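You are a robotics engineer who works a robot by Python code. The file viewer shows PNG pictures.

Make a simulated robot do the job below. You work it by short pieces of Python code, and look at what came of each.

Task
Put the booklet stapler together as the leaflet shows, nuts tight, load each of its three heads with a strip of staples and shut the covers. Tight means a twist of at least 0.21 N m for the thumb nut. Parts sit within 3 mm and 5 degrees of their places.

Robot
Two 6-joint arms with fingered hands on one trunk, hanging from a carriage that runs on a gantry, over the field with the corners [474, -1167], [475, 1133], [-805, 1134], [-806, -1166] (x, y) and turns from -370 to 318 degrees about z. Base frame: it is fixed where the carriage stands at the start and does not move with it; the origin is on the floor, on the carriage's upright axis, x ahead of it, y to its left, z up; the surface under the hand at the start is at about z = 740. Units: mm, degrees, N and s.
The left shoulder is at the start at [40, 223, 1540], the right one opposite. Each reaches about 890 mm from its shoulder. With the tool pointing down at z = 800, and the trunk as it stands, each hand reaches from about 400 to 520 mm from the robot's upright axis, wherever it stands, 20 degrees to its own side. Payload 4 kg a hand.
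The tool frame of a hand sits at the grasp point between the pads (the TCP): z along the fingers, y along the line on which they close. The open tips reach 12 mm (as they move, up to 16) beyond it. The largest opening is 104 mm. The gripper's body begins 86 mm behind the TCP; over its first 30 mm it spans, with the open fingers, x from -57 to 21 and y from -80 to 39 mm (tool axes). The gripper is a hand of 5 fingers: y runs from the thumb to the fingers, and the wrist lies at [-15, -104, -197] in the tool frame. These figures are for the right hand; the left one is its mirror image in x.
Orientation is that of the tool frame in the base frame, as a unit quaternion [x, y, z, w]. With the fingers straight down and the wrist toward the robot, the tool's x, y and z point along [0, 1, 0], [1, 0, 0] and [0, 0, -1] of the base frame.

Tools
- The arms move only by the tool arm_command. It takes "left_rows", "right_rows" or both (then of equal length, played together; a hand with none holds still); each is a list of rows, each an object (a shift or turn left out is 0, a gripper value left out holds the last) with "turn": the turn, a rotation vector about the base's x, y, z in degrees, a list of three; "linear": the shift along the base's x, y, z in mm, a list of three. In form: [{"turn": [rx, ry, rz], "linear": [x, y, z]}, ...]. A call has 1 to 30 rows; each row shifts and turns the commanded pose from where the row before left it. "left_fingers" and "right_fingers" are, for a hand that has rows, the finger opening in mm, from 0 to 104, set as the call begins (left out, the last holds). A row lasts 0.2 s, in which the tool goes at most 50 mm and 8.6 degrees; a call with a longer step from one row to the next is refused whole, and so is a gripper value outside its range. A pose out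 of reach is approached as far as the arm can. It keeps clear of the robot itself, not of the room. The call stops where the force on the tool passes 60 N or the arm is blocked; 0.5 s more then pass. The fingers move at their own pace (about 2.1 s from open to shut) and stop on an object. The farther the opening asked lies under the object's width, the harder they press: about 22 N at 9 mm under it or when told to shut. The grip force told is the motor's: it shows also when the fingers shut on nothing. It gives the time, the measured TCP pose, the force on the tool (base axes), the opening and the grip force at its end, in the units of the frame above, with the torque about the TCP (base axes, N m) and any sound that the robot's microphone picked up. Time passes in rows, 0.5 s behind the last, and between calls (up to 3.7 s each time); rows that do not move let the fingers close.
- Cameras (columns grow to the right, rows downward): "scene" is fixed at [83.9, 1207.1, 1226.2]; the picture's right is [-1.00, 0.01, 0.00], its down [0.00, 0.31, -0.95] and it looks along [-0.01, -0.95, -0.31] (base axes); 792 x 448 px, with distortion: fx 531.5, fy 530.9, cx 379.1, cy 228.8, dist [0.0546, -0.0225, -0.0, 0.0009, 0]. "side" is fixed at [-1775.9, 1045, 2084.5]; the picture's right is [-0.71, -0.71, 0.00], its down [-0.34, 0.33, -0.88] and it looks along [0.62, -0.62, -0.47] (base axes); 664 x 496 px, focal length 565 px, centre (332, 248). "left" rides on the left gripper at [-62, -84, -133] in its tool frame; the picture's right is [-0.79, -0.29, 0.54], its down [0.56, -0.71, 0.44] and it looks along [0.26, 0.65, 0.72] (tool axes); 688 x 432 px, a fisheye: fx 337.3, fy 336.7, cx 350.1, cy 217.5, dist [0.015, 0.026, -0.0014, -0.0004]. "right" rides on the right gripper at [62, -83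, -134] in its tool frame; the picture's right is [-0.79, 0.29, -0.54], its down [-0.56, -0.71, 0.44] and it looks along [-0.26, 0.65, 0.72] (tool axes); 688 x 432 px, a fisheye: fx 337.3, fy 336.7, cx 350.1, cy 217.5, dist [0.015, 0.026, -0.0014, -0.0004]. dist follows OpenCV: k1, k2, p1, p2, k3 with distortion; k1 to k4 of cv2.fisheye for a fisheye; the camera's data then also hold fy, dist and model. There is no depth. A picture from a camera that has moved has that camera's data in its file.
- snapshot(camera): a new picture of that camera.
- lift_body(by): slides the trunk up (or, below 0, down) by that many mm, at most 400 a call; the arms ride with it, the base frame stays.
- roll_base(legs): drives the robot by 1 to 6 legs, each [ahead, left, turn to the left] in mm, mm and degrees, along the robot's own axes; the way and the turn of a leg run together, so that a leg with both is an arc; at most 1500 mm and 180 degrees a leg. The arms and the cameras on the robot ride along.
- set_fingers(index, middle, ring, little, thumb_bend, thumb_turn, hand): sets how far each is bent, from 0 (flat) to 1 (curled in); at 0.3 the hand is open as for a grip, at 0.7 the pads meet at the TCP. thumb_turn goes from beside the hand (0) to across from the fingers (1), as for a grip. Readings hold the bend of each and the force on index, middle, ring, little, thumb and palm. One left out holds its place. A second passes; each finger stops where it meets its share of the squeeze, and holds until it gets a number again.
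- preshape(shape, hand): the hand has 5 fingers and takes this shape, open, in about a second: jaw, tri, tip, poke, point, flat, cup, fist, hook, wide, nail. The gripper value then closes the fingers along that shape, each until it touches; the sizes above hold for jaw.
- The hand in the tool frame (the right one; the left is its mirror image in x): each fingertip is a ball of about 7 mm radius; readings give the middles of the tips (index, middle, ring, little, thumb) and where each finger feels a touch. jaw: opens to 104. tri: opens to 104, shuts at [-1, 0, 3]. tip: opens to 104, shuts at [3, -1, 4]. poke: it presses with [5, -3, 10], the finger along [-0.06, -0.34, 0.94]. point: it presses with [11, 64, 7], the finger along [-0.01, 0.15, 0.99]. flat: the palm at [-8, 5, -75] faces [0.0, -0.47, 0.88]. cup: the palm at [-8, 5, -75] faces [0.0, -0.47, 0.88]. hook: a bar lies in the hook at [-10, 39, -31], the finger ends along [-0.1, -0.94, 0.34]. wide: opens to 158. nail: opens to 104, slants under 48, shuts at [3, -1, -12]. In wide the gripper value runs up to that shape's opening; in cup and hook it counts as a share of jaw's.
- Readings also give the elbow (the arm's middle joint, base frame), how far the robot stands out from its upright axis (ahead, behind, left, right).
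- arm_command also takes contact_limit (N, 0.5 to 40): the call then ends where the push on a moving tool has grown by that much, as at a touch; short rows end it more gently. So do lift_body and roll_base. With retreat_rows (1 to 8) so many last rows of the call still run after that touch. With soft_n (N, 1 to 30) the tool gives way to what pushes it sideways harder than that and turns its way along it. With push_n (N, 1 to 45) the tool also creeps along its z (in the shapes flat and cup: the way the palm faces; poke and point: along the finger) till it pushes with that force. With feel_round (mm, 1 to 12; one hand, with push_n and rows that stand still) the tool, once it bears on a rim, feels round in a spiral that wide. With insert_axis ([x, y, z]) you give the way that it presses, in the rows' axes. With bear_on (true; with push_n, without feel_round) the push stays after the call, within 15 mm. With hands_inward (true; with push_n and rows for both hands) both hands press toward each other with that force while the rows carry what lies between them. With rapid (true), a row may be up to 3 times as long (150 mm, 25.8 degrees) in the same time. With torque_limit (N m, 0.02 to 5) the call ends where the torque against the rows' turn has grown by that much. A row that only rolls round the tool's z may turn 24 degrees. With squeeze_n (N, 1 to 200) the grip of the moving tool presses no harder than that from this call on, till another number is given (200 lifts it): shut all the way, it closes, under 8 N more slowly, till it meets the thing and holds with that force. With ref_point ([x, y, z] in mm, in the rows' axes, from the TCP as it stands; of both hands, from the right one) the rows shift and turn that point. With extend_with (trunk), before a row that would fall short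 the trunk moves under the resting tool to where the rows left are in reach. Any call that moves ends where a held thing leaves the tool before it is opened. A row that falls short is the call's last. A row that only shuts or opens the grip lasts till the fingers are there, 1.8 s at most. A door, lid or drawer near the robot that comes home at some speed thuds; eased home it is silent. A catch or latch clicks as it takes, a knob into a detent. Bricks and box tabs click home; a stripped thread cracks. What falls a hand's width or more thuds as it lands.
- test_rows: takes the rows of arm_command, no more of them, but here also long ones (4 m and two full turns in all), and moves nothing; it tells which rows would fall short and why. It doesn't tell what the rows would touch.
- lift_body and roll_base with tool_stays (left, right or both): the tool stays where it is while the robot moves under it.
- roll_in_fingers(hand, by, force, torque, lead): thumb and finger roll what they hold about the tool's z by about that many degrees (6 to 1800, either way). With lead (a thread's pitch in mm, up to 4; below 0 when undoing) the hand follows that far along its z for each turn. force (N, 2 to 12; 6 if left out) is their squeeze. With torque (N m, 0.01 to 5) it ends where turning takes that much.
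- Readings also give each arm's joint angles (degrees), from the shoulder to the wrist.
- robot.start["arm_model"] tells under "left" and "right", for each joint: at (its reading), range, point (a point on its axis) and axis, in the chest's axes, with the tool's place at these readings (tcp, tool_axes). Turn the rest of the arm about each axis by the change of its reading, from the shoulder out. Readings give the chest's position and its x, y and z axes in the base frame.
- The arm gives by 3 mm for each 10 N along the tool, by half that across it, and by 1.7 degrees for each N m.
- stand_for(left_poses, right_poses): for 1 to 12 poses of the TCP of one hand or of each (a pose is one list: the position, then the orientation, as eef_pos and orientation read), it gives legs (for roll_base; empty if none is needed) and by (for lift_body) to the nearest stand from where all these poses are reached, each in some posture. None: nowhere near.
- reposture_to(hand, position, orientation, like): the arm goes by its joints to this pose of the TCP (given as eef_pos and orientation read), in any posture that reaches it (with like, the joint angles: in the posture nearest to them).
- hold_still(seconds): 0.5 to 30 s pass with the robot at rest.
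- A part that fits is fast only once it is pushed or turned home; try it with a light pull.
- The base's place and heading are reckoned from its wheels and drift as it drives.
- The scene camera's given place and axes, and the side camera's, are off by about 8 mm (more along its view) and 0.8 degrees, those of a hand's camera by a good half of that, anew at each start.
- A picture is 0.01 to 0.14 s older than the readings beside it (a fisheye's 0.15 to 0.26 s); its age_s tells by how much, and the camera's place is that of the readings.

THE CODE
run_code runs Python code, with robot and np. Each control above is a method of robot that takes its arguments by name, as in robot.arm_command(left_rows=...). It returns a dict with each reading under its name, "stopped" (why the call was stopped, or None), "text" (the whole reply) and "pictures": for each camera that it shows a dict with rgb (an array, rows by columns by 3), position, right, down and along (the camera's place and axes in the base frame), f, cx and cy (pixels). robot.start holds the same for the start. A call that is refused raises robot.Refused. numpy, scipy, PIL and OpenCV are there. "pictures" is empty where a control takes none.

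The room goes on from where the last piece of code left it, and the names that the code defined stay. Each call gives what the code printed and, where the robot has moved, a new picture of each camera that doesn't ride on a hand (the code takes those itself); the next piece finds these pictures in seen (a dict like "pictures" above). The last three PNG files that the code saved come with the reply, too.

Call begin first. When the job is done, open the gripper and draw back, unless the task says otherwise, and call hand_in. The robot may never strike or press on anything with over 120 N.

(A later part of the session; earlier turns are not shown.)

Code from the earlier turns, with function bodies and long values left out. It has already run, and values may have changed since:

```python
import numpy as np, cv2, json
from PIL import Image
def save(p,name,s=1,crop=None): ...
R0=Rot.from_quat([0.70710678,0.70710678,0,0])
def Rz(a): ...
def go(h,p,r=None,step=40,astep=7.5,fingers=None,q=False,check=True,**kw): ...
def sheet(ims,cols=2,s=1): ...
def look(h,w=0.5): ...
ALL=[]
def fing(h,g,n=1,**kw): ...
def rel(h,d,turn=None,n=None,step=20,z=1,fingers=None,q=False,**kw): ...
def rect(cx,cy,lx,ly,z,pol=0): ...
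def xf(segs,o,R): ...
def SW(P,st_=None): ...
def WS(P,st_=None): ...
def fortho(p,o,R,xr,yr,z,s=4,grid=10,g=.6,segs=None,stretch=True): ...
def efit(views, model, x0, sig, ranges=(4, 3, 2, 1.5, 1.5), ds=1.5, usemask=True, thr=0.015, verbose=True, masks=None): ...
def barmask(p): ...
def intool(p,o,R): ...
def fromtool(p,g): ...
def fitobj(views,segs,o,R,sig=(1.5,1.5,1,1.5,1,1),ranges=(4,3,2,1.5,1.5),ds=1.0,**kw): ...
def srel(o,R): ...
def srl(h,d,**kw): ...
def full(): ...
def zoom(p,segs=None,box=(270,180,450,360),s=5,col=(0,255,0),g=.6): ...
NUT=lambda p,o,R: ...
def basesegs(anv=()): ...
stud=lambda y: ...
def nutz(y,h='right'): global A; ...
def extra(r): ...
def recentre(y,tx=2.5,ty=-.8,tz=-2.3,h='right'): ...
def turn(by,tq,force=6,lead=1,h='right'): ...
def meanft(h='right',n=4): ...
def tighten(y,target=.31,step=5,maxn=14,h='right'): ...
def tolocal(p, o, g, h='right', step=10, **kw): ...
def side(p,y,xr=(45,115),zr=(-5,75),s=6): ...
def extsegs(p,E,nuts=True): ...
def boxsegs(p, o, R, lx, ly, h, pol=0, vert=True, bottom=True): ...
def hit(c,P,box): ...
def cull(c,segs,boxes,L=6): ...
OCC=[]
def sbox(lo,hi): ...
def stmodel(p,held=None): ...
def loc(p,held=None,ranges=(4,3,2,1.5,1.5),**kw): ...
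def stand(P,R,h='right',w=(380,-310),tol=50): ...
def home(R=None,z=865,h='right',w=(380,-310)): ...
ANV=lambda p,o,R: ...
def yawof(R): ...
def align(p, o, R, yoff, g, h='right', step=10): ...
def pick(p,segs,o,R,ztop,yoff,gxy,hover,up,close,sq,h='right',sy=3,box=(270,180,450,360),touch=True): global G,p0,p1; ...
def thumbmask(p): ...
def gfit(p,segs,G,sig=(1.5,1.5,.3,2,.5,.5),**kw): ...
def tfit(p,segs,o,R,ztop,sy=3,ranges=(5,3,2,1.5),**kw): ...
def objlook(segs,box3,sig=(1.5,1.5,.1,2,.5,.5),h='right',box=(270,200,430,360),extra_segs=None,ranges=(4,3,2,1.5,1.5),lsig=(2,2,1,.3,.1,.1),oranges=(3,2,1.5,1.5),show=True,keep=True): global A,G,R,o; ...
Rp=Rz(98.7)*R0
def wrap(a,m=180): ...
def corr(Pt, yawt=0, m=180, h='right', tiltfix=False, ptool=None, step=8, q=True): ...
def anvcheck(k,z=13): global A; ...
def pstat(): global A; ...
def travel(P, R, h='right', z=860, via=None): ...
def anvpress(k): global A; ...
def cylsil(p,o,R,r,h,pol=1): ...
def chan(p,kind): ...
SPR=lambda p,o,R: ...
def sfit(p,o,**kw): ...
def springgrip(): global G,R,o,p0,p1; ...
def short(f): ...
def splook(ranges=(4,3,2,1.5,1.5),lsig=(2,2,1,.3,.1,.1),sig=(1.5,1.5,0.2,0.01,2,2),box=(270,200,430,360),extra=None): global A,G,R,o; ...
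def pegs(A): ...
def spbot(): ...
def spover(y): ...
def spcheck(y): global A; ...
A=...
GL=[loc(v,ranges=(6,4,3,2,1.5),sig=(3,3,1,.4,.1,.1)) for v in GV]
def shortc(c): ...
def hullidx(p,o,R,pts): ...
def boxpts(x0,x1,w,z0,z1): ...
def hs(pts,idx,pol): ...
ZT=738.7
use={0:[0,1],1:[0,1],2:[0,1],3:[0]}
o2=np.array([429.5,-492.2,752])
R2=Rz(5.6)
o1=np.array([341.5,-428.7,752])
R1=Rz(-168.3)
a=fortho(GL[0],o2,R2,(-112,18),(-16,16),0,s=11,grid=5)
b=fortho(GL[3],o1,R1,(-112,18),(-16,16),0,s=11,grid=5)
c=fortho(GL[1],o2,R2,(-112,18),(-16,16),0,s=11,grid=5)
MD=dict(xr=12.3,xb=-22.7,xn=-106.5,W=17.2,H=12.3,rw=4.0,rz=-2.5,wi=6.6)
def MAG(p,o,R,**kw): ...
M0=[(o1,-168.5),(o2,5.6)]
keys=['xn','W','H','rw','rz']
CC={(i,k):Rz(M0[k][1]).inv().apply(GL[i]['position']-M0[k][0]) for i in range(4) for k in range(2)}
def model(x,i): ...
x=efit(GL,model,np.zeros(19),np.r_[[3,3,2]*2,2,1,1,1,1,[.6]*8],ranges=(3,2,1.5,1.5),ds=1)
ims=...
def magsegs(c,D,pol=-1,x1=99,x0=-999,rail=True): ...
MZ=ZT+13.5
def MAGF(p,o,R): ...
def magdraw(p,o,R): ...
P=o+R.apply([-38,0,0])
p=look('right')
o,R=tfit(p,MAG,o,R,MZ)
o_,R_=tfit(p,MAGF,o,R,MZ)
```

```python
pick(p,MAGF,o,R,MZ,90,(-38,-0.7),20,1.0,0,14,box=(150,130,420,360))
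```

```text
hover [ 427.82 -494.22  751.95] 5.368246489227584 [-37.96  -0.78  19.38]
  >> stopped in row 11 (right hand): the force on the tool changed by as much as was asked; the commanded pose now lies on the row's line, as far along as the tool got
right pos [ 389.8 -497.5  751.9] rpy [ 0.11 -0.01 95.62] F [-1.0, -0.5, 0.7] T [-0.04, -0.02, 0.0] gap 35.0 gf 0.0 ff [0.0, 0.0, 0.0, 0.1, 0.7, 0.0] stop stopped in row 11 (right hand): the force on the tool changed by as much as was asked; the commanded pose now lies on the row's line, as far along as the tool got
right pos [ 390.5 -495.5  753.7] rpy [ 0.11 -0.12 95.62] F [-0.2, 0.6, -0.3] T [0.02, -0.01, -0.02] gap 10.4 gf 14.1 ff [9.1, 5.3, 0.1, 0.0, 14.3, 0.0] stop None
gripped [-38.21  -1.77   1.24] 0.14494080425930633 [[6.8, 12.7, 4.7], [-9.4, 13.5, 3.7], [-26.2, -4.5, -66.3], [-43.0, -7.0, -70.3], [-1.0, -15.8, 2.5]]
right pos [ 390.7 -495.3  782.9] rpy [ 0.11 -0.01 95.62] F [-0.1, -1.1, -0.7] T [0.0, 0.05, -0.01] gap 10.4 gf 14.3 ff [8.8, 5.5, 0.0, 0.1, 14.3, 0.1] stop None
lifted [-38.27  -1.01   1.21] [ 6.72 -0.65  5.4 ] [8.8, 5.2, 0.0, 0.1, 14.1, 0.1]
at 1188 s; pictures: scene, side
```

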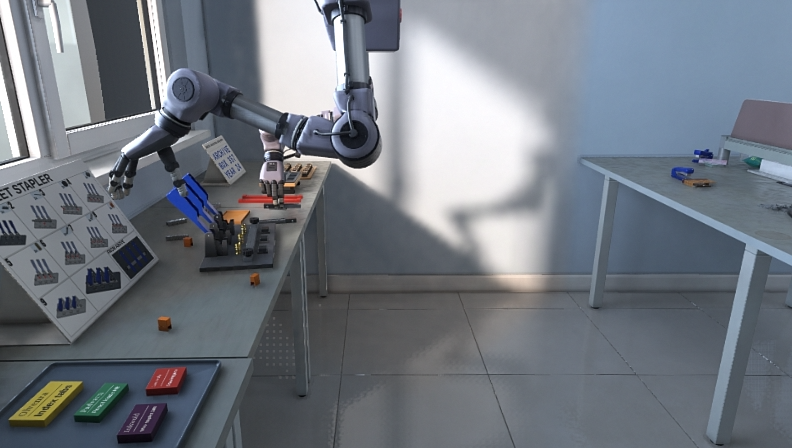

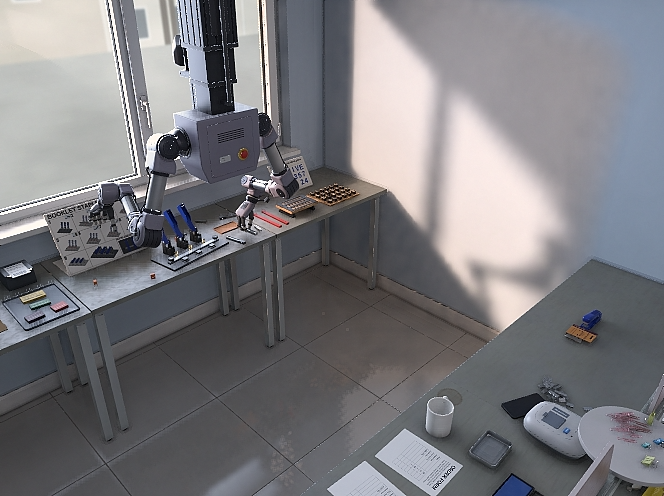

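```python
p0,p1=ALL[-2],ALL[-1]
o0,R0_=tfit(p0,MAGF,np.array([428.5,-494,MZ]),Rz(5.5),MZ,usemask=False); G0=intool(p0,o0,R0_)
print(G0[0],yawof(R0_))
oo,RR=fromtool(p1,G0)
a=zoom(p0,magdraw(p0,o0,R0_),box=(190,170,390,340),s=4); b=zoom(p1,magdraw(p1,oo,RR),box=(190,170,390,340),s=4)
a2=zoom(p0,None,box=(190,170,390,340),s=4); b2=zoom(p1,None,box=(190,170,390,340),s=4)
save(sheet([a,b,a2,b2],2),'c.png')
```

```text
[-38.21  -1.76   1.24] 5.764953984432376
at 1188 s; pictures: c.png
```

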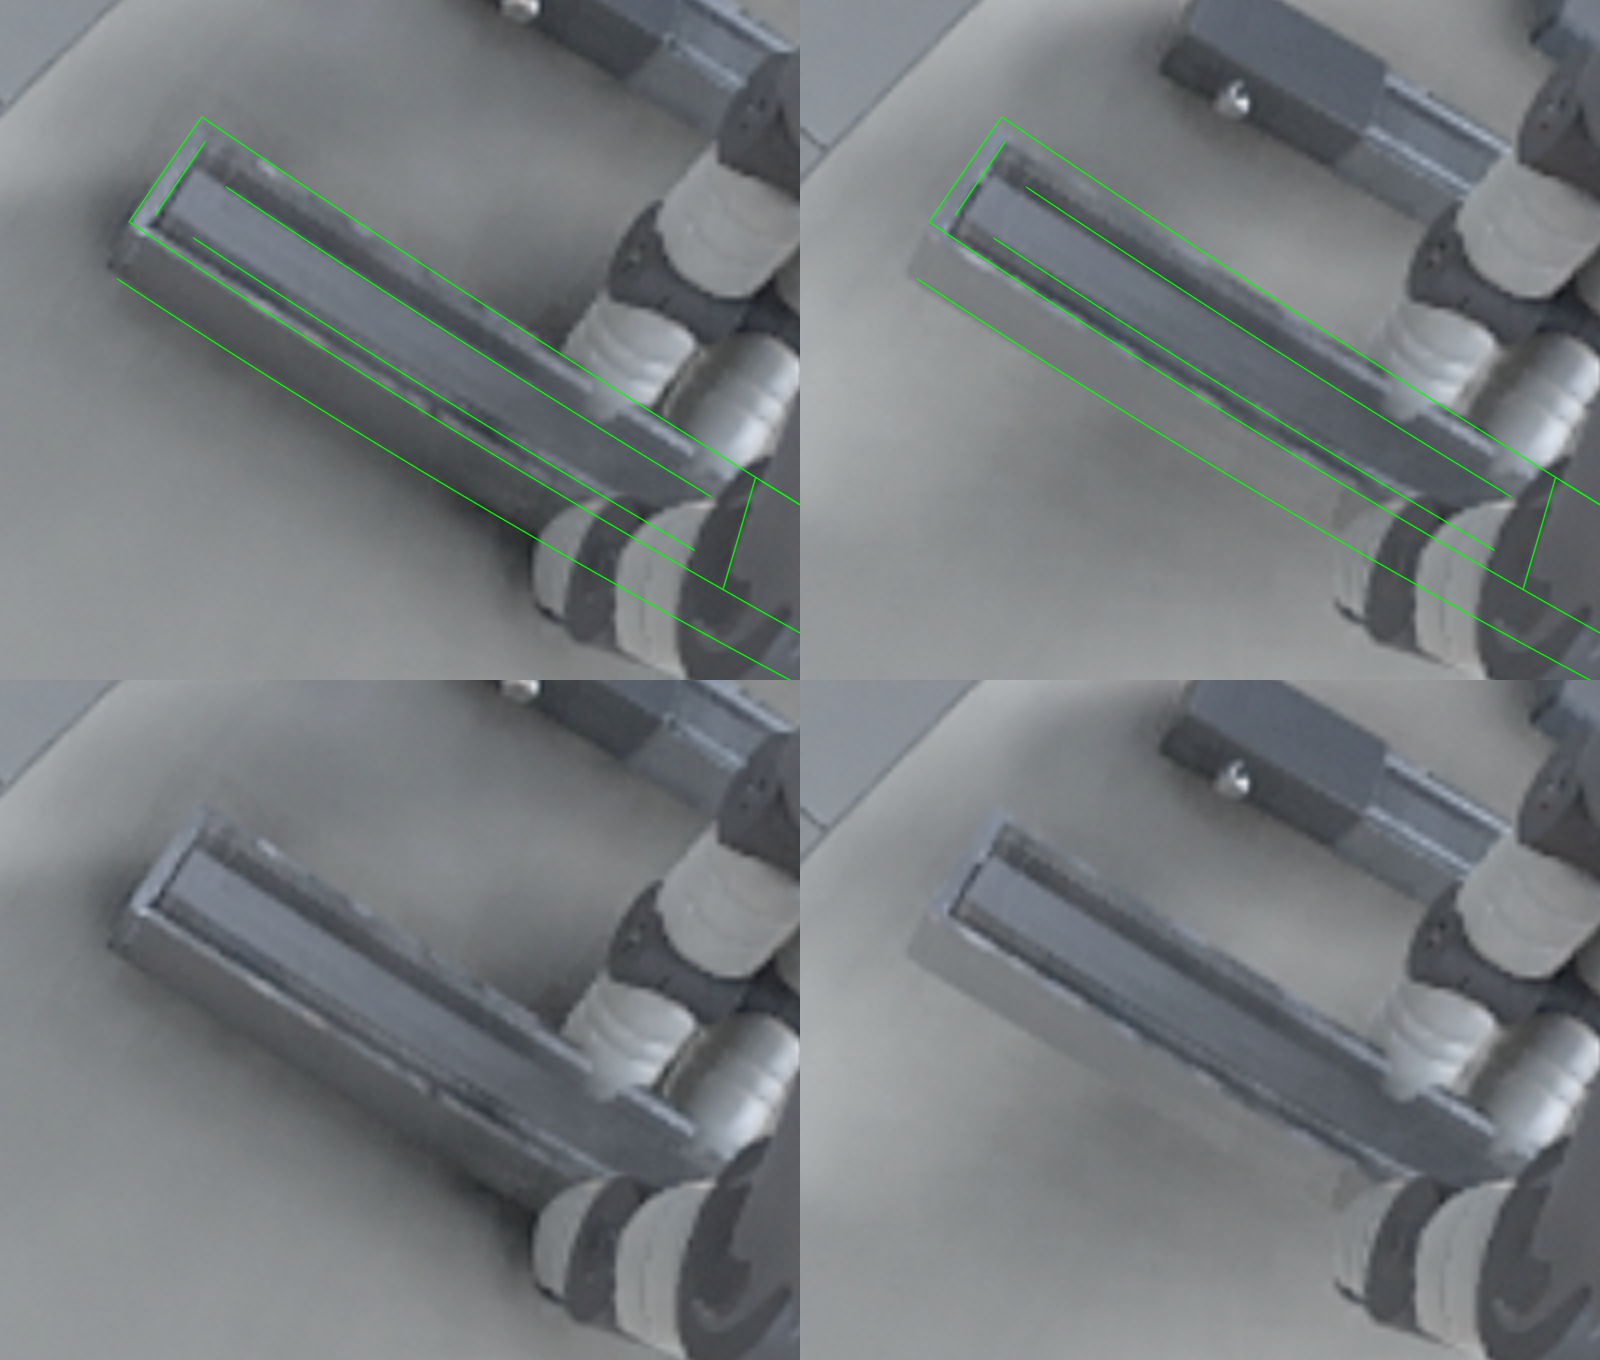

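```python
MD.update(wz=-1.2,wi=6.8)
def magsegs(c,D,pol=-1,x1=99,x0=-999,rail=True,bottom=True):
    xr,xb,xn,W,H,rw,rz,wi,wz=[D[k] for k in ('xr','xb','xn','W','H','rw','rz','wi','wz')]; w=W/2; s=[]
    e=min(x1,xb-4); b=max(x0,xn+5)
    if rail: s+=[((b,-rw,rz),(e,-rw,rz),1),((e,rw,rz),(b,rw,rz),1)]
    s+=[((b,-wi,wz),(e,-wi,wz),-1),((e,wi,wz),(b,wi,wz),-1)]
    sg=-1 if c[1]<0 else 1
    steep=abs(c[1])<w+0.08*c[2]
    def add(a,b,pl): s.append((a,b,pl) if sg<0 else (b,a,pl))
    if not steep:
        if bottom: add((max(x0,xn),sg*w,-H),(min(x1,xr-1),sg*w,-H),pol)
    elif x1>xr: add((xb+1,sg*w,0),(xr-1,sg*w,0),pol)
    if x1>xr:
        add((xr-1,-sg*w,0),(xb+1,-sg*w,0),pol)
        zr=-H if c[0]>xr+15 else 0
        s.append(((xr,-w+1,zr),(xr,w-1,zr),pol))
    if x0<xn: s.append(((xn,6,wz),(xn,-6,wz),-1))
    return s
VV=[GL[0],GL[1],GL[2],ALL[-4],ALL[-3],ALL[-2]]
PP=[tfit(v,(MAG if i<3 else MAGF),np.array([428,-493,MZ]),Rz(5.6),MZ,usemask=False) for i,v in enumerate(VV)]
keys=['W','H','rw','rz','wi','wz']
CC=[R_.inv().apply(v['position']-o_) for v,(o_,R_) in zip(VV,PP)]
def model(x,i):
    D=dict(MD)
    for j,k in enumerate(keys): D[k]+=x[j]
    oo,Rk=PP[i]; oo=np.r_[oo[:2]+x[6+3*i:8+3*i],ZT+D['H']]
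    return xf(magsegs(CC[i],D,x1=[99,99,99,-26,-40,-52][i]),oo,Rz(x[8+3*i])*Rk)
x=efit(VV,model,np.zeros(24),np.r_[.3,1,.5,1,1,1,[1,1,.5]*6],ranges=(2,1.5,1.2,1.2),ds=.8,usemask=False)
print({k:round(MD[k]+x[j],2) for j,k in enumerate(keys)})
save(sheet([zoom(VV[i],model(x,i),box=(180,180,380,350),s=4) for i in (3,5)],2),'c.png')
```

```text
efit n [458, 434, 436, 445, 381, 289] of [467, 570, 570, 469, 381, 306] med px 0.19 x [-0.21  0.48  0.29 -0.91 -0.19 -1.   -0.11 -0.07 -0.06  0.32  0.48  0.08 -0.01 -0.03 -0.21 -0.07  0.18  0.13  0.    0.02  0.09 -0.04  0.41  0.32] sd [0.1  0.22 0.02 0.17 0.02 0.17 0.08 0.05 0.05 0.13 0.08 0.06 0.13 0.11 0.08 0.14 0.09 0.07 0.11 0.12 0.08 0.1  0.16 0.11]
{'W': np.float64(16.84), 'H': np.float64(13.98), 'rw': np.float64(4.39), 'rz': np.float64(-3.71), 'wi': np.float64(6.61), 'wz': np.float64(-2.2)}
at 1188 s; pictures: c.png
```

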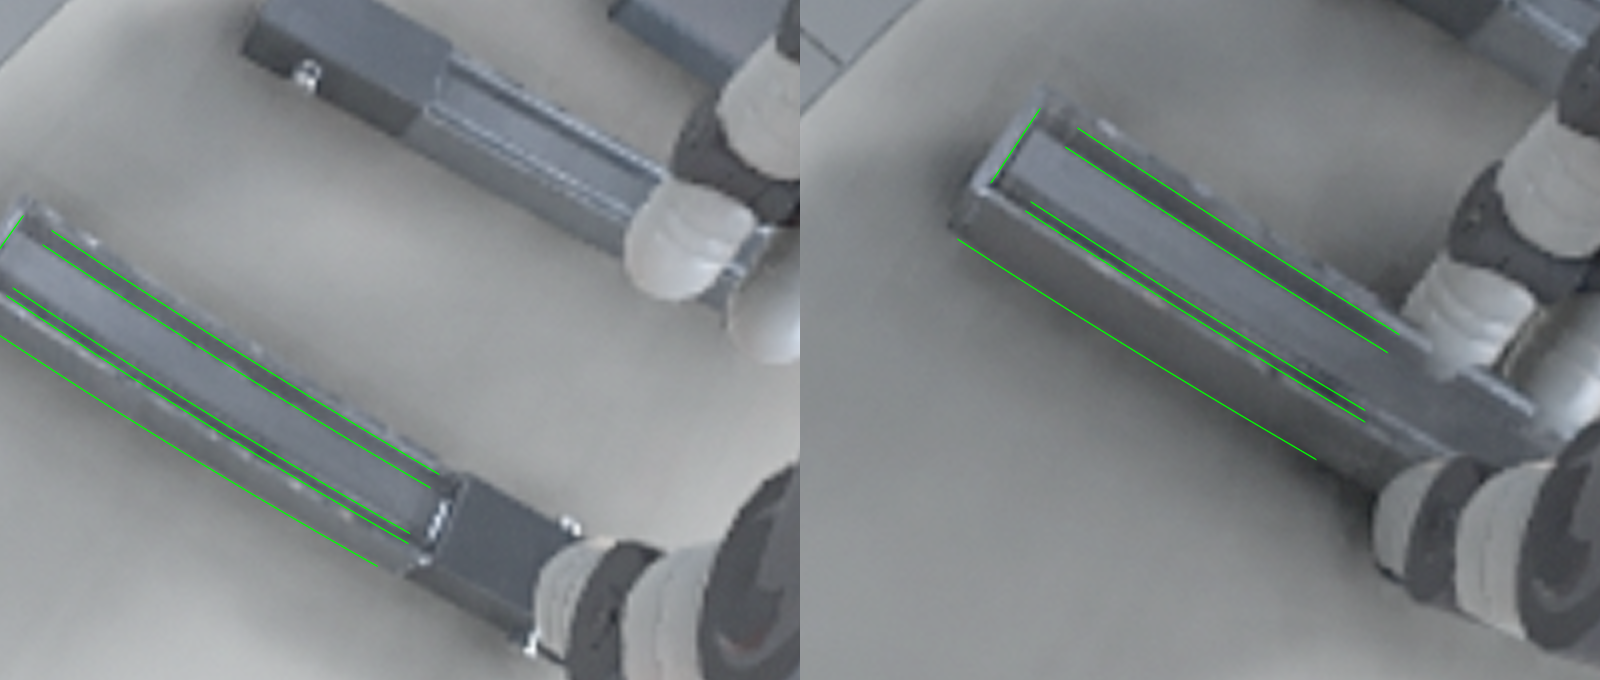

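```python
MD.update(W=17,H=14,rw=4.39,rz=-3.7,wi=6.6,wz=-2.2); MZ=ZT+14
def MAGF(p,o,R): return MAG(p,o,R,x1=-52)
def MAGH(p,o,R): return MAG(p,o,R,x1=-52,bottom=False)
def magdraw(p,o,R): 
    return xf(MAG(p,o,R)+rect(-5,0,34.6,17.05,0)+[((0,-12.7,-7),(0,12.7,-7),0)],o,R)
o0,R0_=tfit(p0,MAGF,np.array([428.5,-494,MZ]),Rz(5.5),MZ,usemask=False); G0=intool(p0,o0,R0_); print(G0[0],yawof(R0_))
oo,RR=gfit(p1,MAGH,G0,sig=(.5,.5,.5,.5,.7,.7),verbose=False); G=intool(p1,oo,RR); print(G[0],RR.as_euler('ZYX',degrees=True))
def forks(A):
    out=[]
    for y in (85,0,-85):
        for sy in (-1,1):
            out+=rect(58.25,y+sy*11.3,9.5,4,42)+rect(77.75,y+sy*11.3,9.5,4,42)
    return out
def maglook(sig=(.7,.7,.4,.5,.5,.5),first=False,segs=None):
    objlook(segs or MAGH,(214,19,14),sig=sig,box=(190,160,410,370),extra_segs=forks,ranges=(8,5,3,2,1.5) if first else (4,3,2,1.5,1.5),lsig=(3,3,.6,.5,.1,.1) if first else (2,2,.5,.25,.1,.1),oranges=(2,1.5,1.2,1.2),keep=False)
travel(SW([30,85,85]),Rp)
maglook(first=True)
```

```text
[-38.17  -0.71   1.1 ] 6.307819091390465
[-38.16  -0.3    1.1 ] [ 6.45 -1.1  -0.26]
base [104.0, 101.5, -0.0] None
right pos [ 434.7 -104.6  836.6] rpy [ 0.    0.   98.72] F [0.4, 0.7, -0.5] T [0.01, 0.01, -0.01] gap 10.3 gf 14.3 ff [8.5, 5.5, 0.0, 0.1, 13.9, 0.0] stop None
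obj [68.38 84.45 83.61] [ 0.68 -1.55  0.1 ] in tool [-38.06  -0.48   1.24] corr [-1.33 -0.85  0.83 -0.09] F [0.02, -0.05, -1.01] ff [8.5, 5.3, 0.0, 0.0, 14.0, 0.0]
at 1194 s; pictures: scene, side
```

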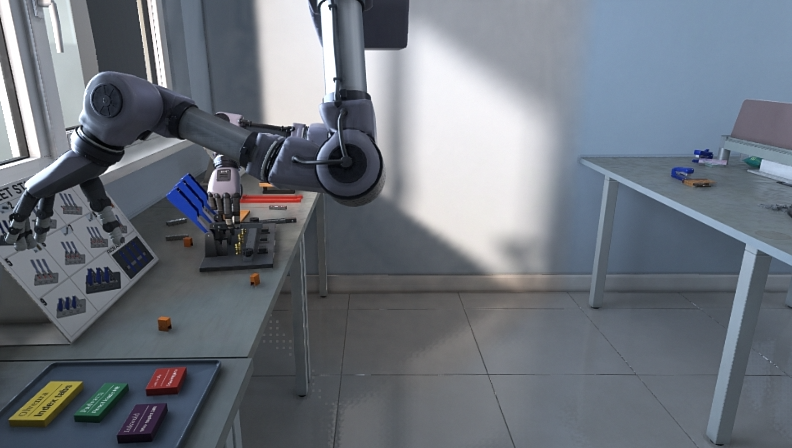

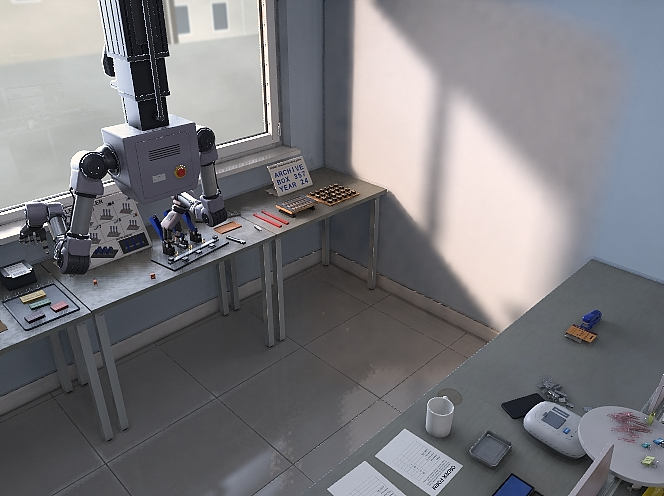

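```python
import os,time
print(os.getcwd(),[(f,time.time()-os.path.getmtime(f)) for f in os.listdir('.') if f.endswith('.png')][:10])
save(np.array(Image.open('a.png')),'d.png')
```

```text
/workdir/runs/start0 [('a.png', 21.857393503189087), ('c.png', 58.593465089797974), ('sc.png', 4506.785483598709), ('left.png', 4509.261493682861), ('b.png', 326.5415024757385), ('right.png', 4507.293509483337)]
at 1194 s; pictures: none, as the robot has not moved
```

```python
_save0=save
def save(p,name,s=1,crop=None):
    _save0(p,name,s,crop)
    im=Image.open(name); im.load()
    if max(im.size)>1900:
        k=1900/max(im.size); im.resize((int(im.size[0]*k),int(im.size[1]*k)),Image.LANCZOS).save(name)
save(np.array(Image.open('a.png')),'d.png')
```

```text
at 1194 s; pictures: d.png
```

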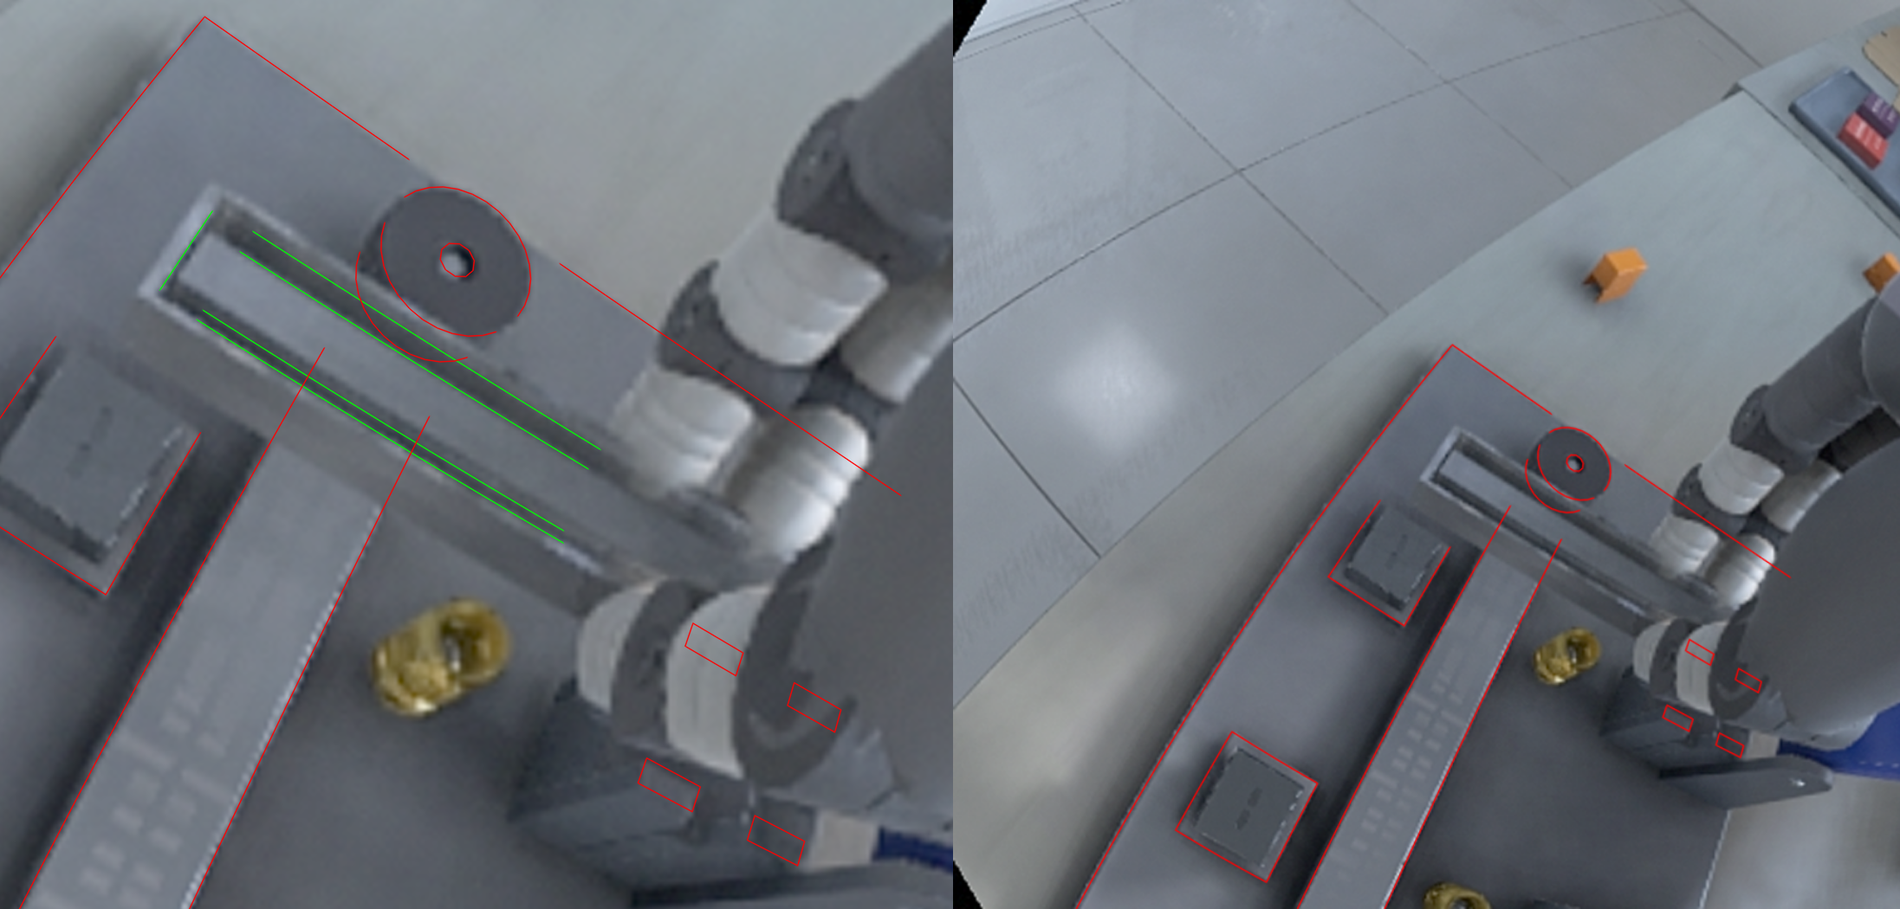

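```python
def magto(y,z,tol=0.55,n=3):
    corr([68,y,z],0,360); maglook()
    for i in range(n):
        t=WS(o); e=np.hypot(t[0]-68,t[1]-y)
        if e<tol: break
        corr([68,y,t[2]],0,360); maglook()
magto(85,59.5)
```

```text
obj [68.55 86.11 59.96] [ 0.02 -1.62 -0.14] in tool [-38.14  -0.37   1.31] corr [-1.43 -0.34  0.23  0.2 ] F [-0.02, -0.06, -0.59] ff [8.5, 5.4, 0.0, 0.0, 13.8, 0.1]
obj [68.03 84.48 59.52] [-0.96 -1.4   0.06] in tool [-37.92  -1.08   1.51] corr [-0.08  0.15  0.46  0.16] F [0.17, -0.01, -0.74] ff [9.0, 4.6, 0.1, 0.1, 13.4, 0.1]
at 1197 s; pictures: scene, side, a.png
```

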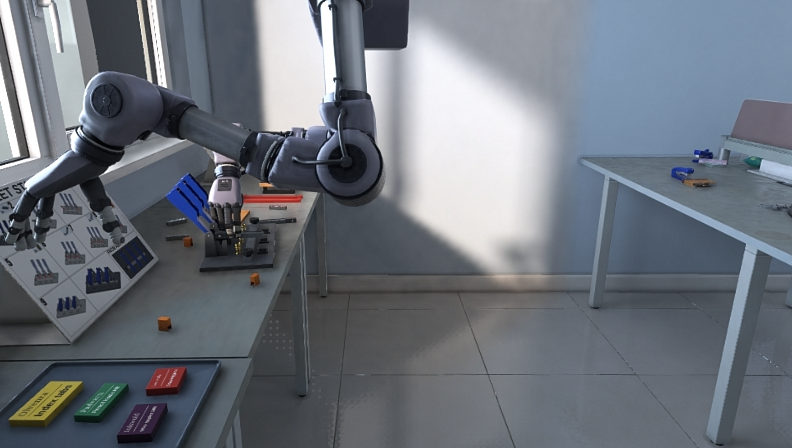

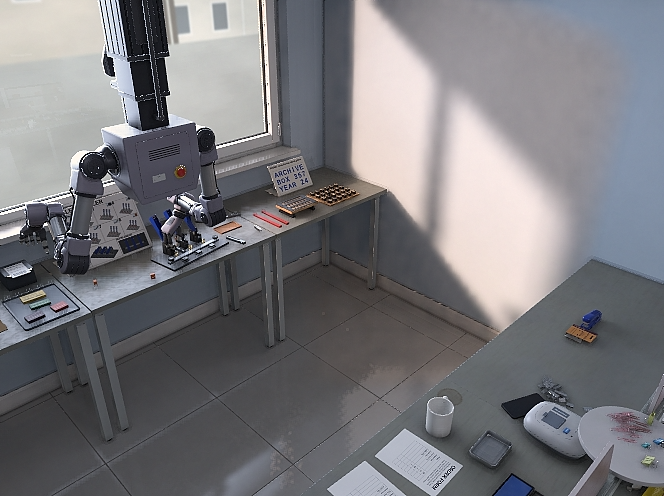

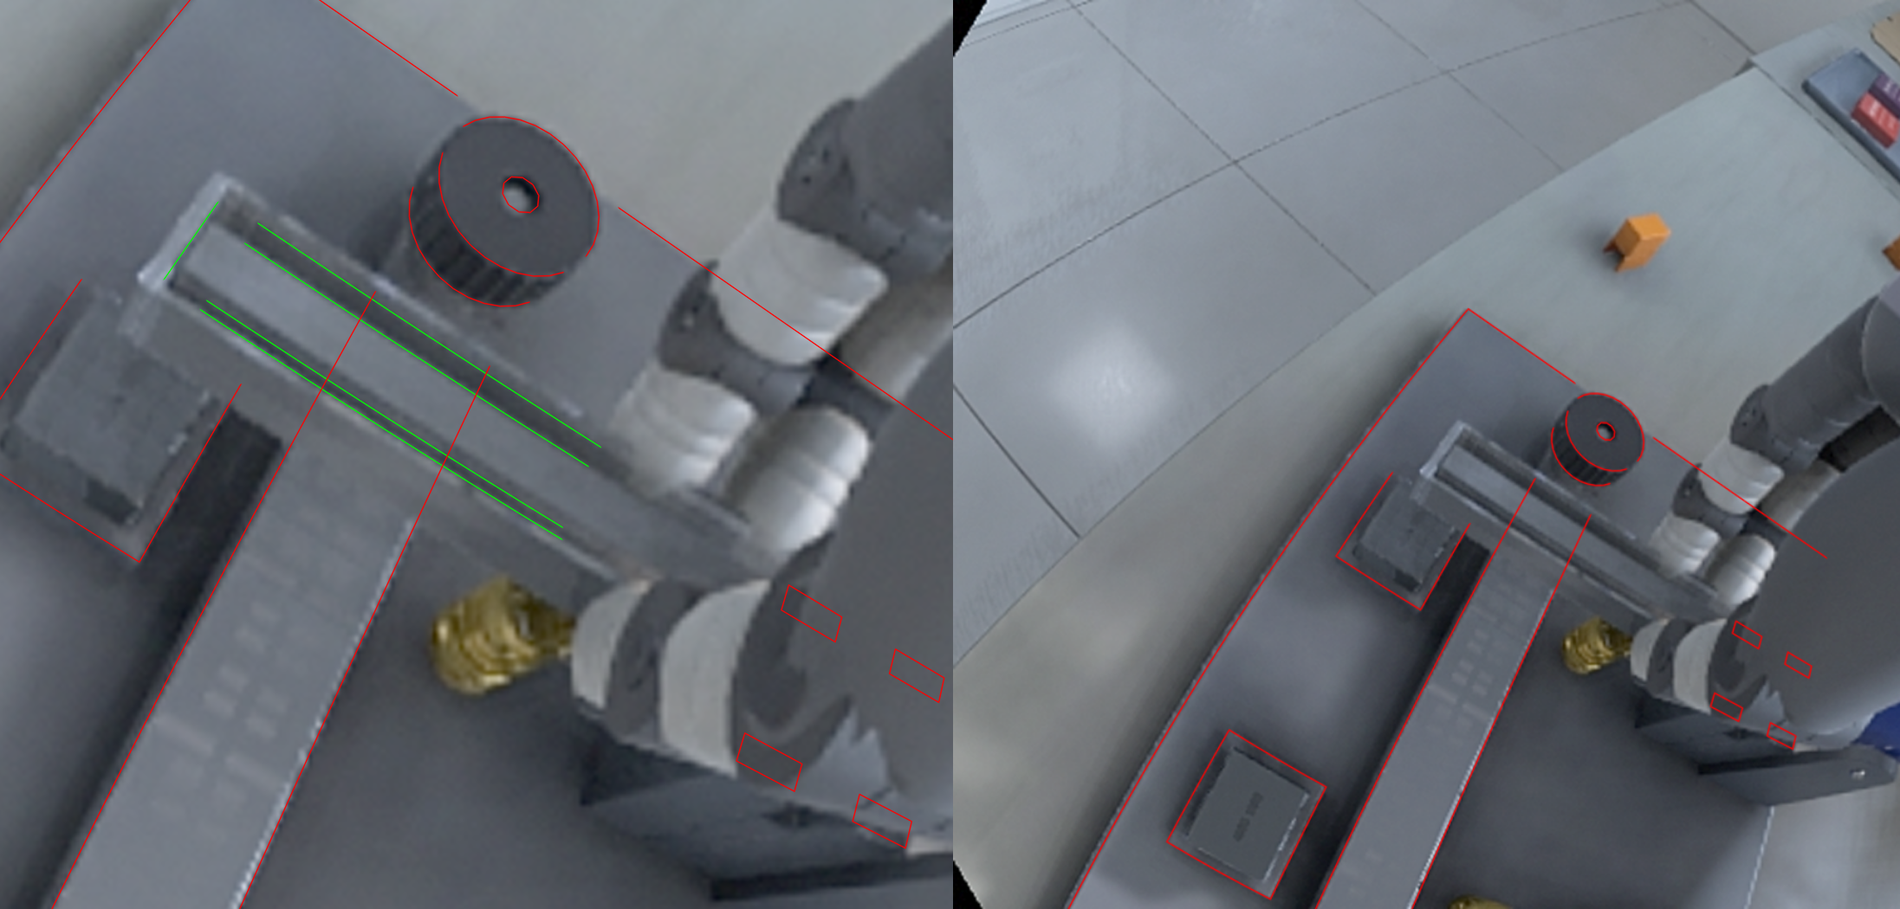

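```python
G=intool(A,o,R)
corr([68,85,59.5],0,360); maglook()
srl('right',[0,0,-22],n=16,contact_limit=2.5)
maglook()
```

```text
obj [67.94 84.97 58.88] [-0.23 -1.52  0.33] in tool [-37.89  -1.15   1.56] corr [-0.1   0.09  0.67 -0.13] F [0.2, 0.02, -0.1] ff [9.0, 4.6, 0.0, 0.0, 13.5, 0.0]
  >> heard: snap
  >> stopped in row 16 (right hand): the force on the tool changed by as much as was asked; the commanded pose now lies on the row's line, as far along as the tool got
right pos [ 434.4 -103.1  794.7] rpy [-0.01 -0.11 98.95] F [0.3, 0.5, 0.5] T [0.02, 0.02, 0.02] gap 10.1 gf 13.5 ff [9.4, 5.0, 0.0, 0.0, 14.4, 0.0] stop stopped in row 16 (right hand): the force on the tool changed by as much as was asked; the commanded pose now lies on the row's line, as far along as the tool got
obj [67.65 84.25 41.05] [-0.18 -0.84  0.86] in tool [-38.03  -1.38   1.3 ] corr [-0.83  0.14  1.54  0.  ] F [-0.15, 0.12, 0.3] ff [9.4, 5.0, 0.0, 0.0, 14.4, 0.0]
at 1202 s; pictures: scene, side, a.png
```

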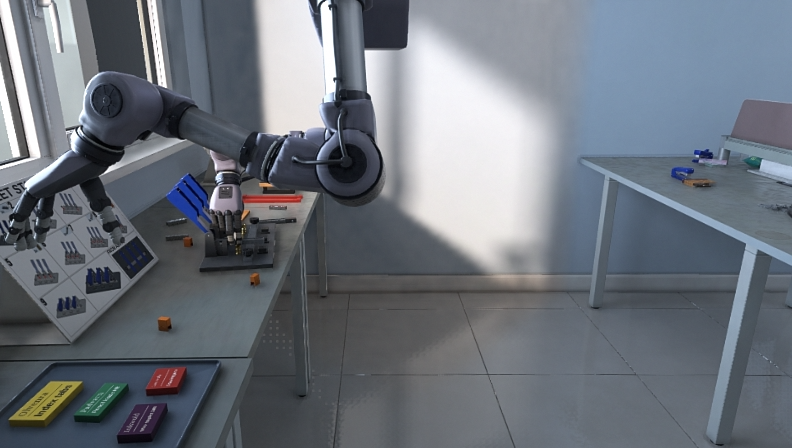

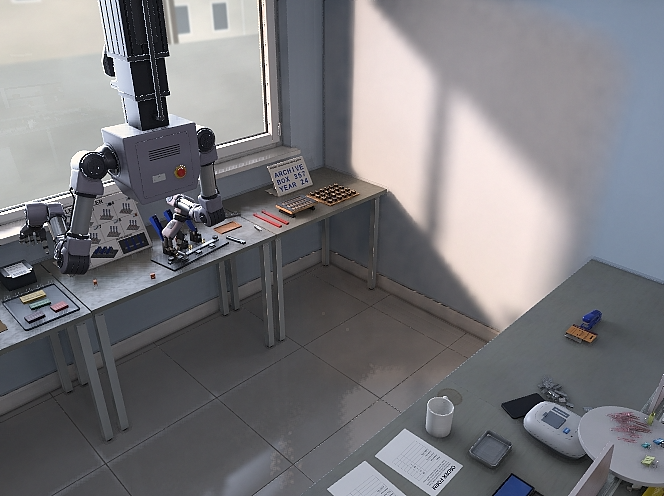

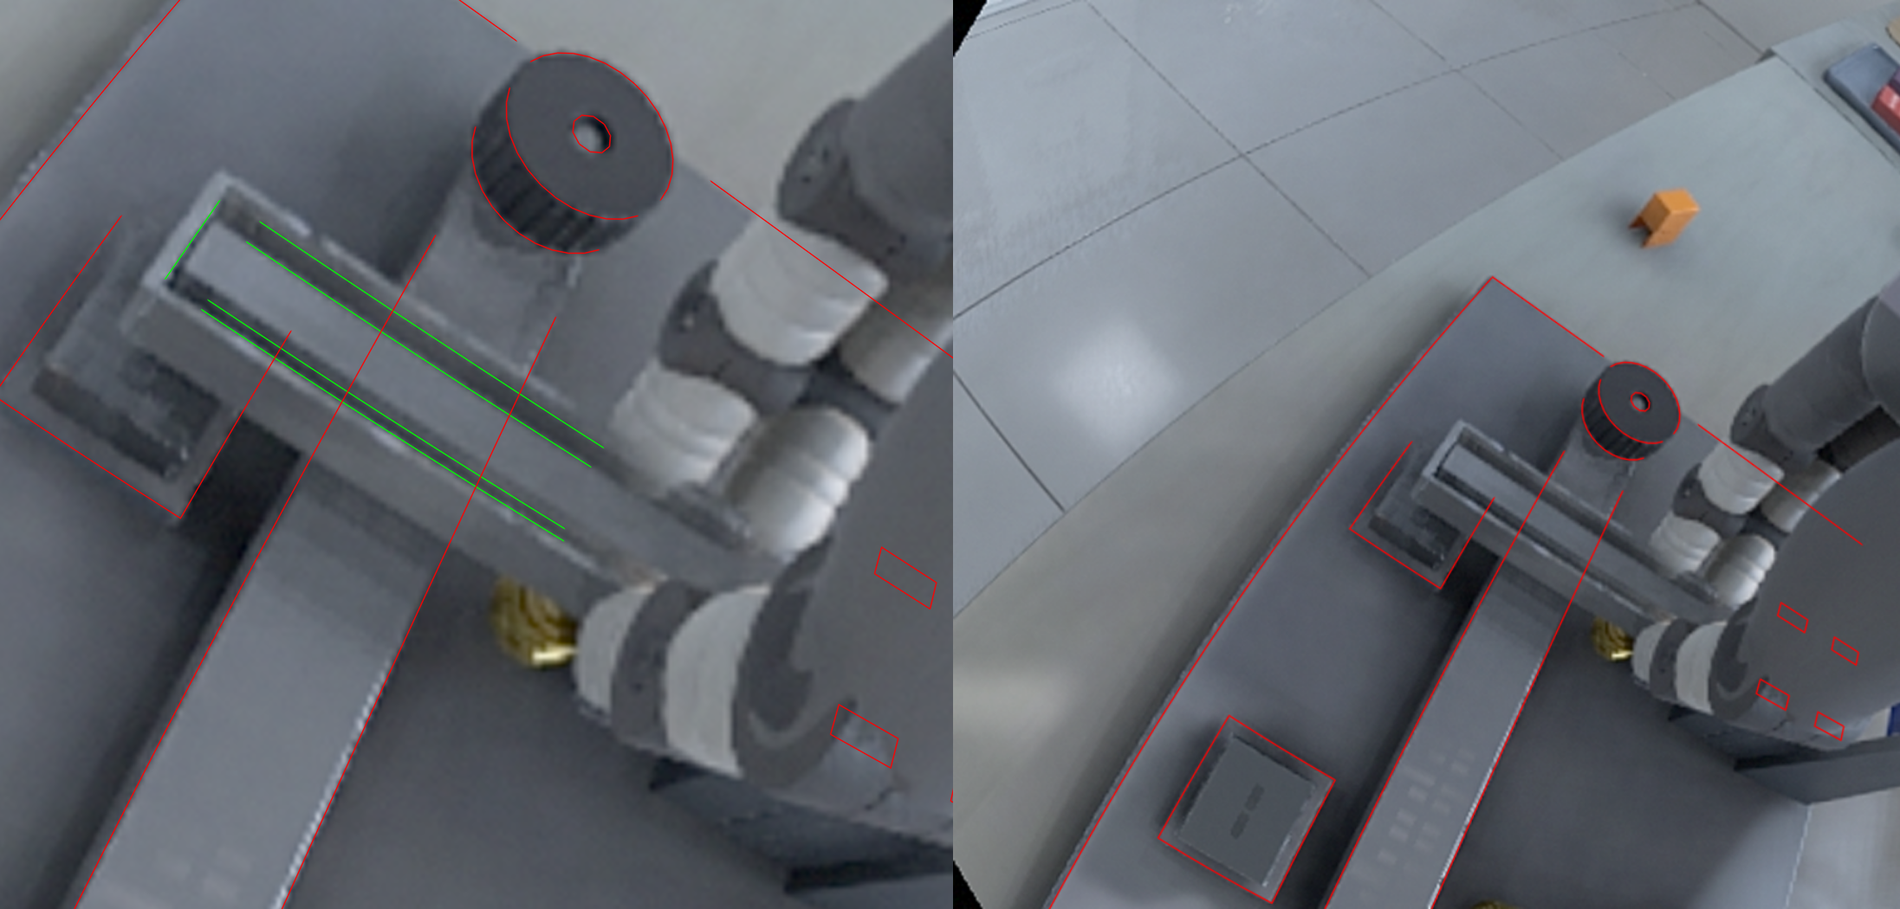

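```python
srl('right',[0,0,-3],n=3,contact_limit=4)
maglook()
srl('right',[0,0,4],n=4,contact_limit=4.5)
maglook()
```

```text
>> stopped in row 3 (right hand): the force on the tool changed by as much as was asked; the commanded pose now lies on the row's line, as far along as the tool got
right pos [ 434.4 -103.1  794.6] rpy [-0.01 -0.11 98.95] F [-0.5, 0.3, 1.4] T [0.0, 0.01, -0.01] gap 10.1 gf 13.8 ff [9.5, 5.1, 0.0, 0.0, 14.5, 0.0] stop stopped in row 3 (right hand): the force on the tool changed by as much as was asked; the commanded pose now lies on the row's line, as far along as the tool got
obj [67.71 84.26 40.96] [-0.11 -0.69  1.19] in tool [-38.09  -1.41   1.22] corr [-0.83 -0.    1.5  -0.01] F [-0.72, -0.35, 1.14] ff [9.5, 5.2, 0.0, 0.1, 14.5, 0.0]
  >> stopped in row 4 (right hand): the force on the tool changed by as much as was asked; the commanded pose now lies on the row's line, as far along as the tool got
right pos [ 434.3 -103.2  794.9] rpy [-0.12 -0.11 98.95] F [1.1, -0.9, -1.6] T [0.02, 0.04, -0.01] gap 10.1 gf 14.5 ff [9.1, 4.9, 0.0, 0.1, 13.7, 0.0] stop stopped in row 4 (right hand): the force on the tool changed by as much as was asked; the commanded pose now lies on the row's line, as far along as the tool got
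obj [67.73 84.07 41.29] [-0.19 -0.79  1.22] in tool [-38.02  -1.53   1.32] corr [-0.84  0.08  1.47 -0.03] F [0.54, 0.84, -1.82] ff [9.1, 5.5, 0.0, 0.0, 13.2, 0.1]
at 1206 s; pictures: scene, side, a.png
```

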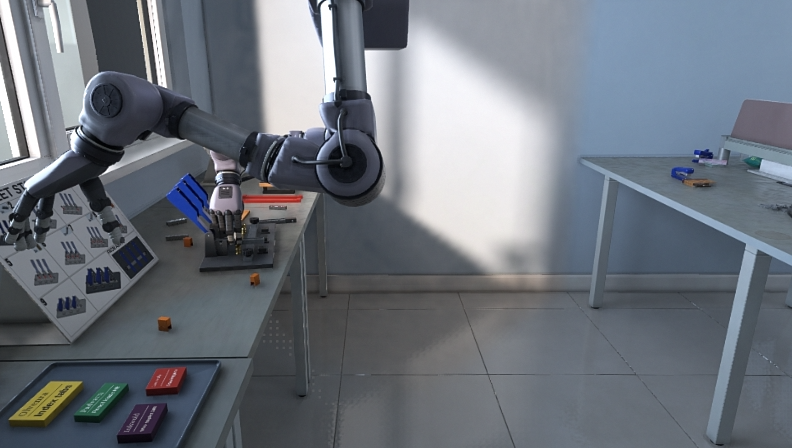

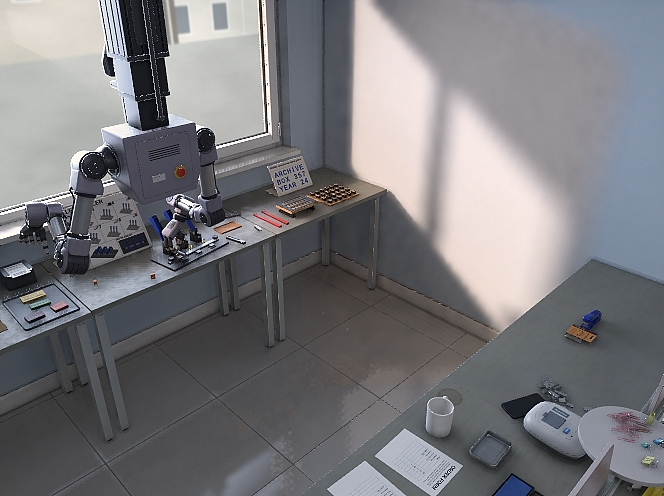

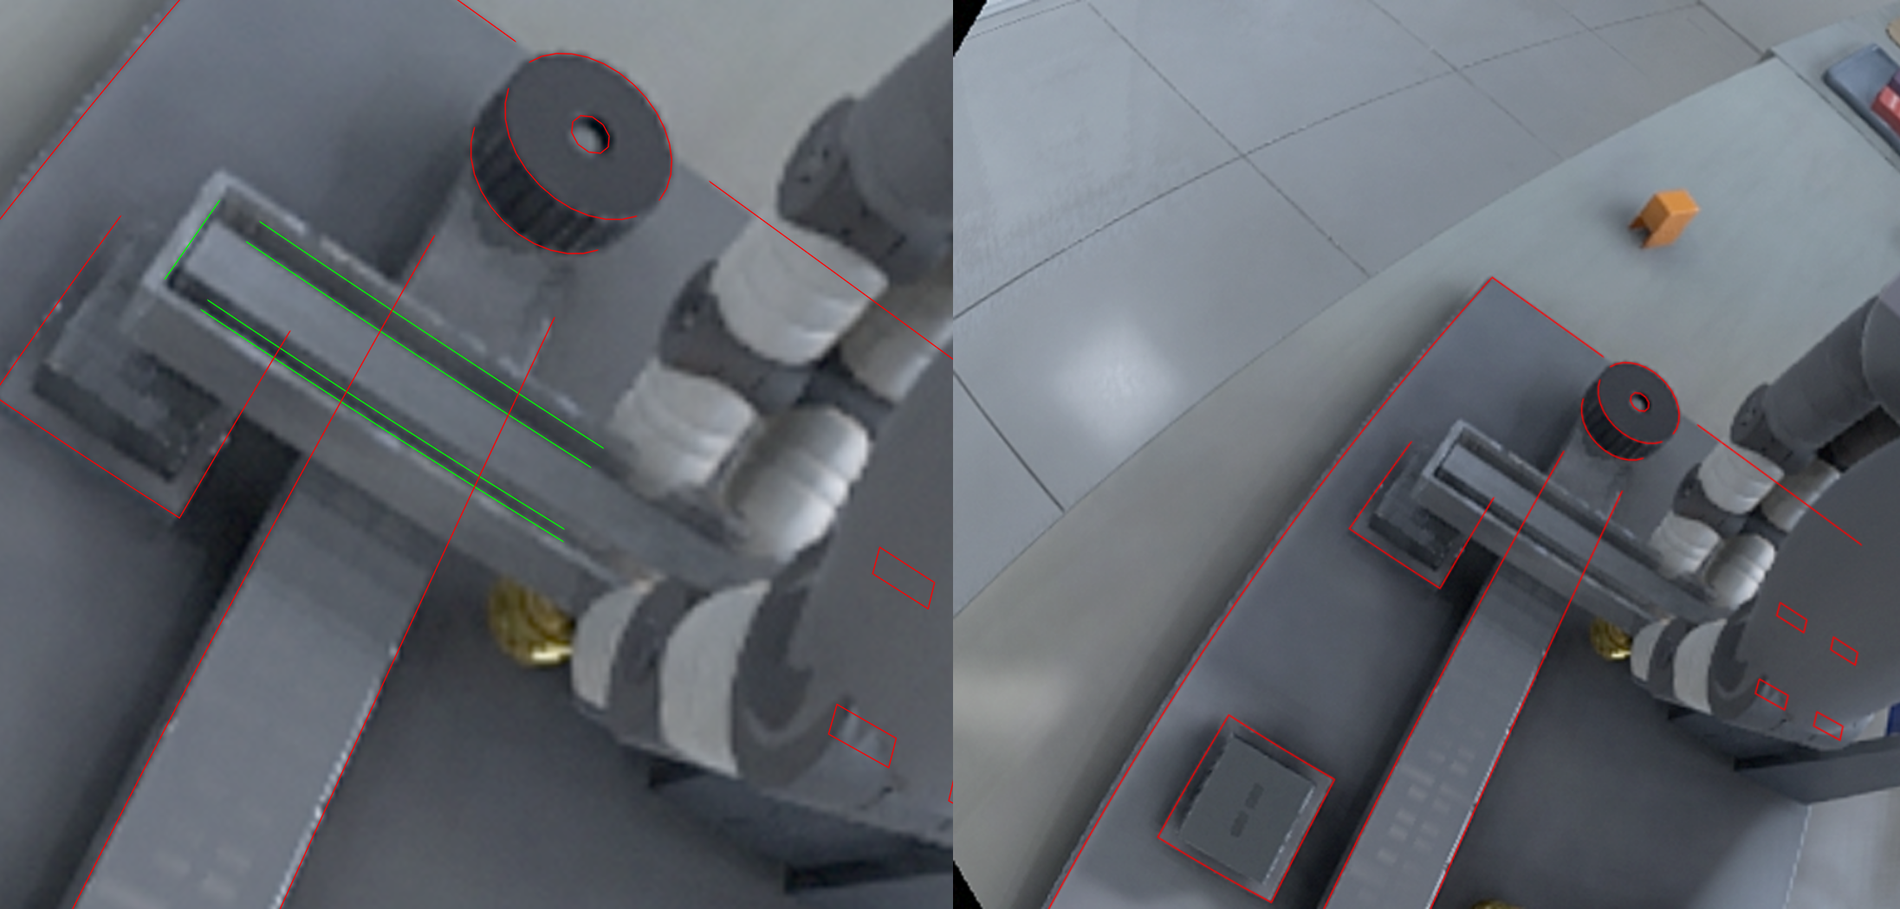

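```python
fing('right',32,n=4)
rel('right',[0,0,60],n=6,q=True)
OCC.append(sbox((-39,85-9,26),(81,85+9,41)))
def magcheck(ys,box=(150,100,450,400),s=3):
    global A
    p=look('right'); A=loc(p,sig=(2,2,.6,.3,.1,.1)); sg=[]
    for y in ys:
        oo,RR=fitobj([A],lambda p,o,R:MAG(p,o,R,pol=0,x1=-26,bottom=False),SW([68,y,40.5]),Rz(8.7),sig=(1.5,1,.3,1,.3,.1),ranges=(3,2,1.5,1.2),verbose=False,masks=[thumbmask(A)])
        print('mag',y,*srel(oo,RR)); sg+=magdraw(A,oo,RR)
    save(np.hstack([zoom(A,sg,box=box,s=s),zoom(A,None,box=box,s=s)]),'a.png')
magcheck([85])
```

```text
mag 85 [68.27 84.5  40.59] [0.46 0.12 0.04]
at 1210 s; pictures: scene, side, a.png
```

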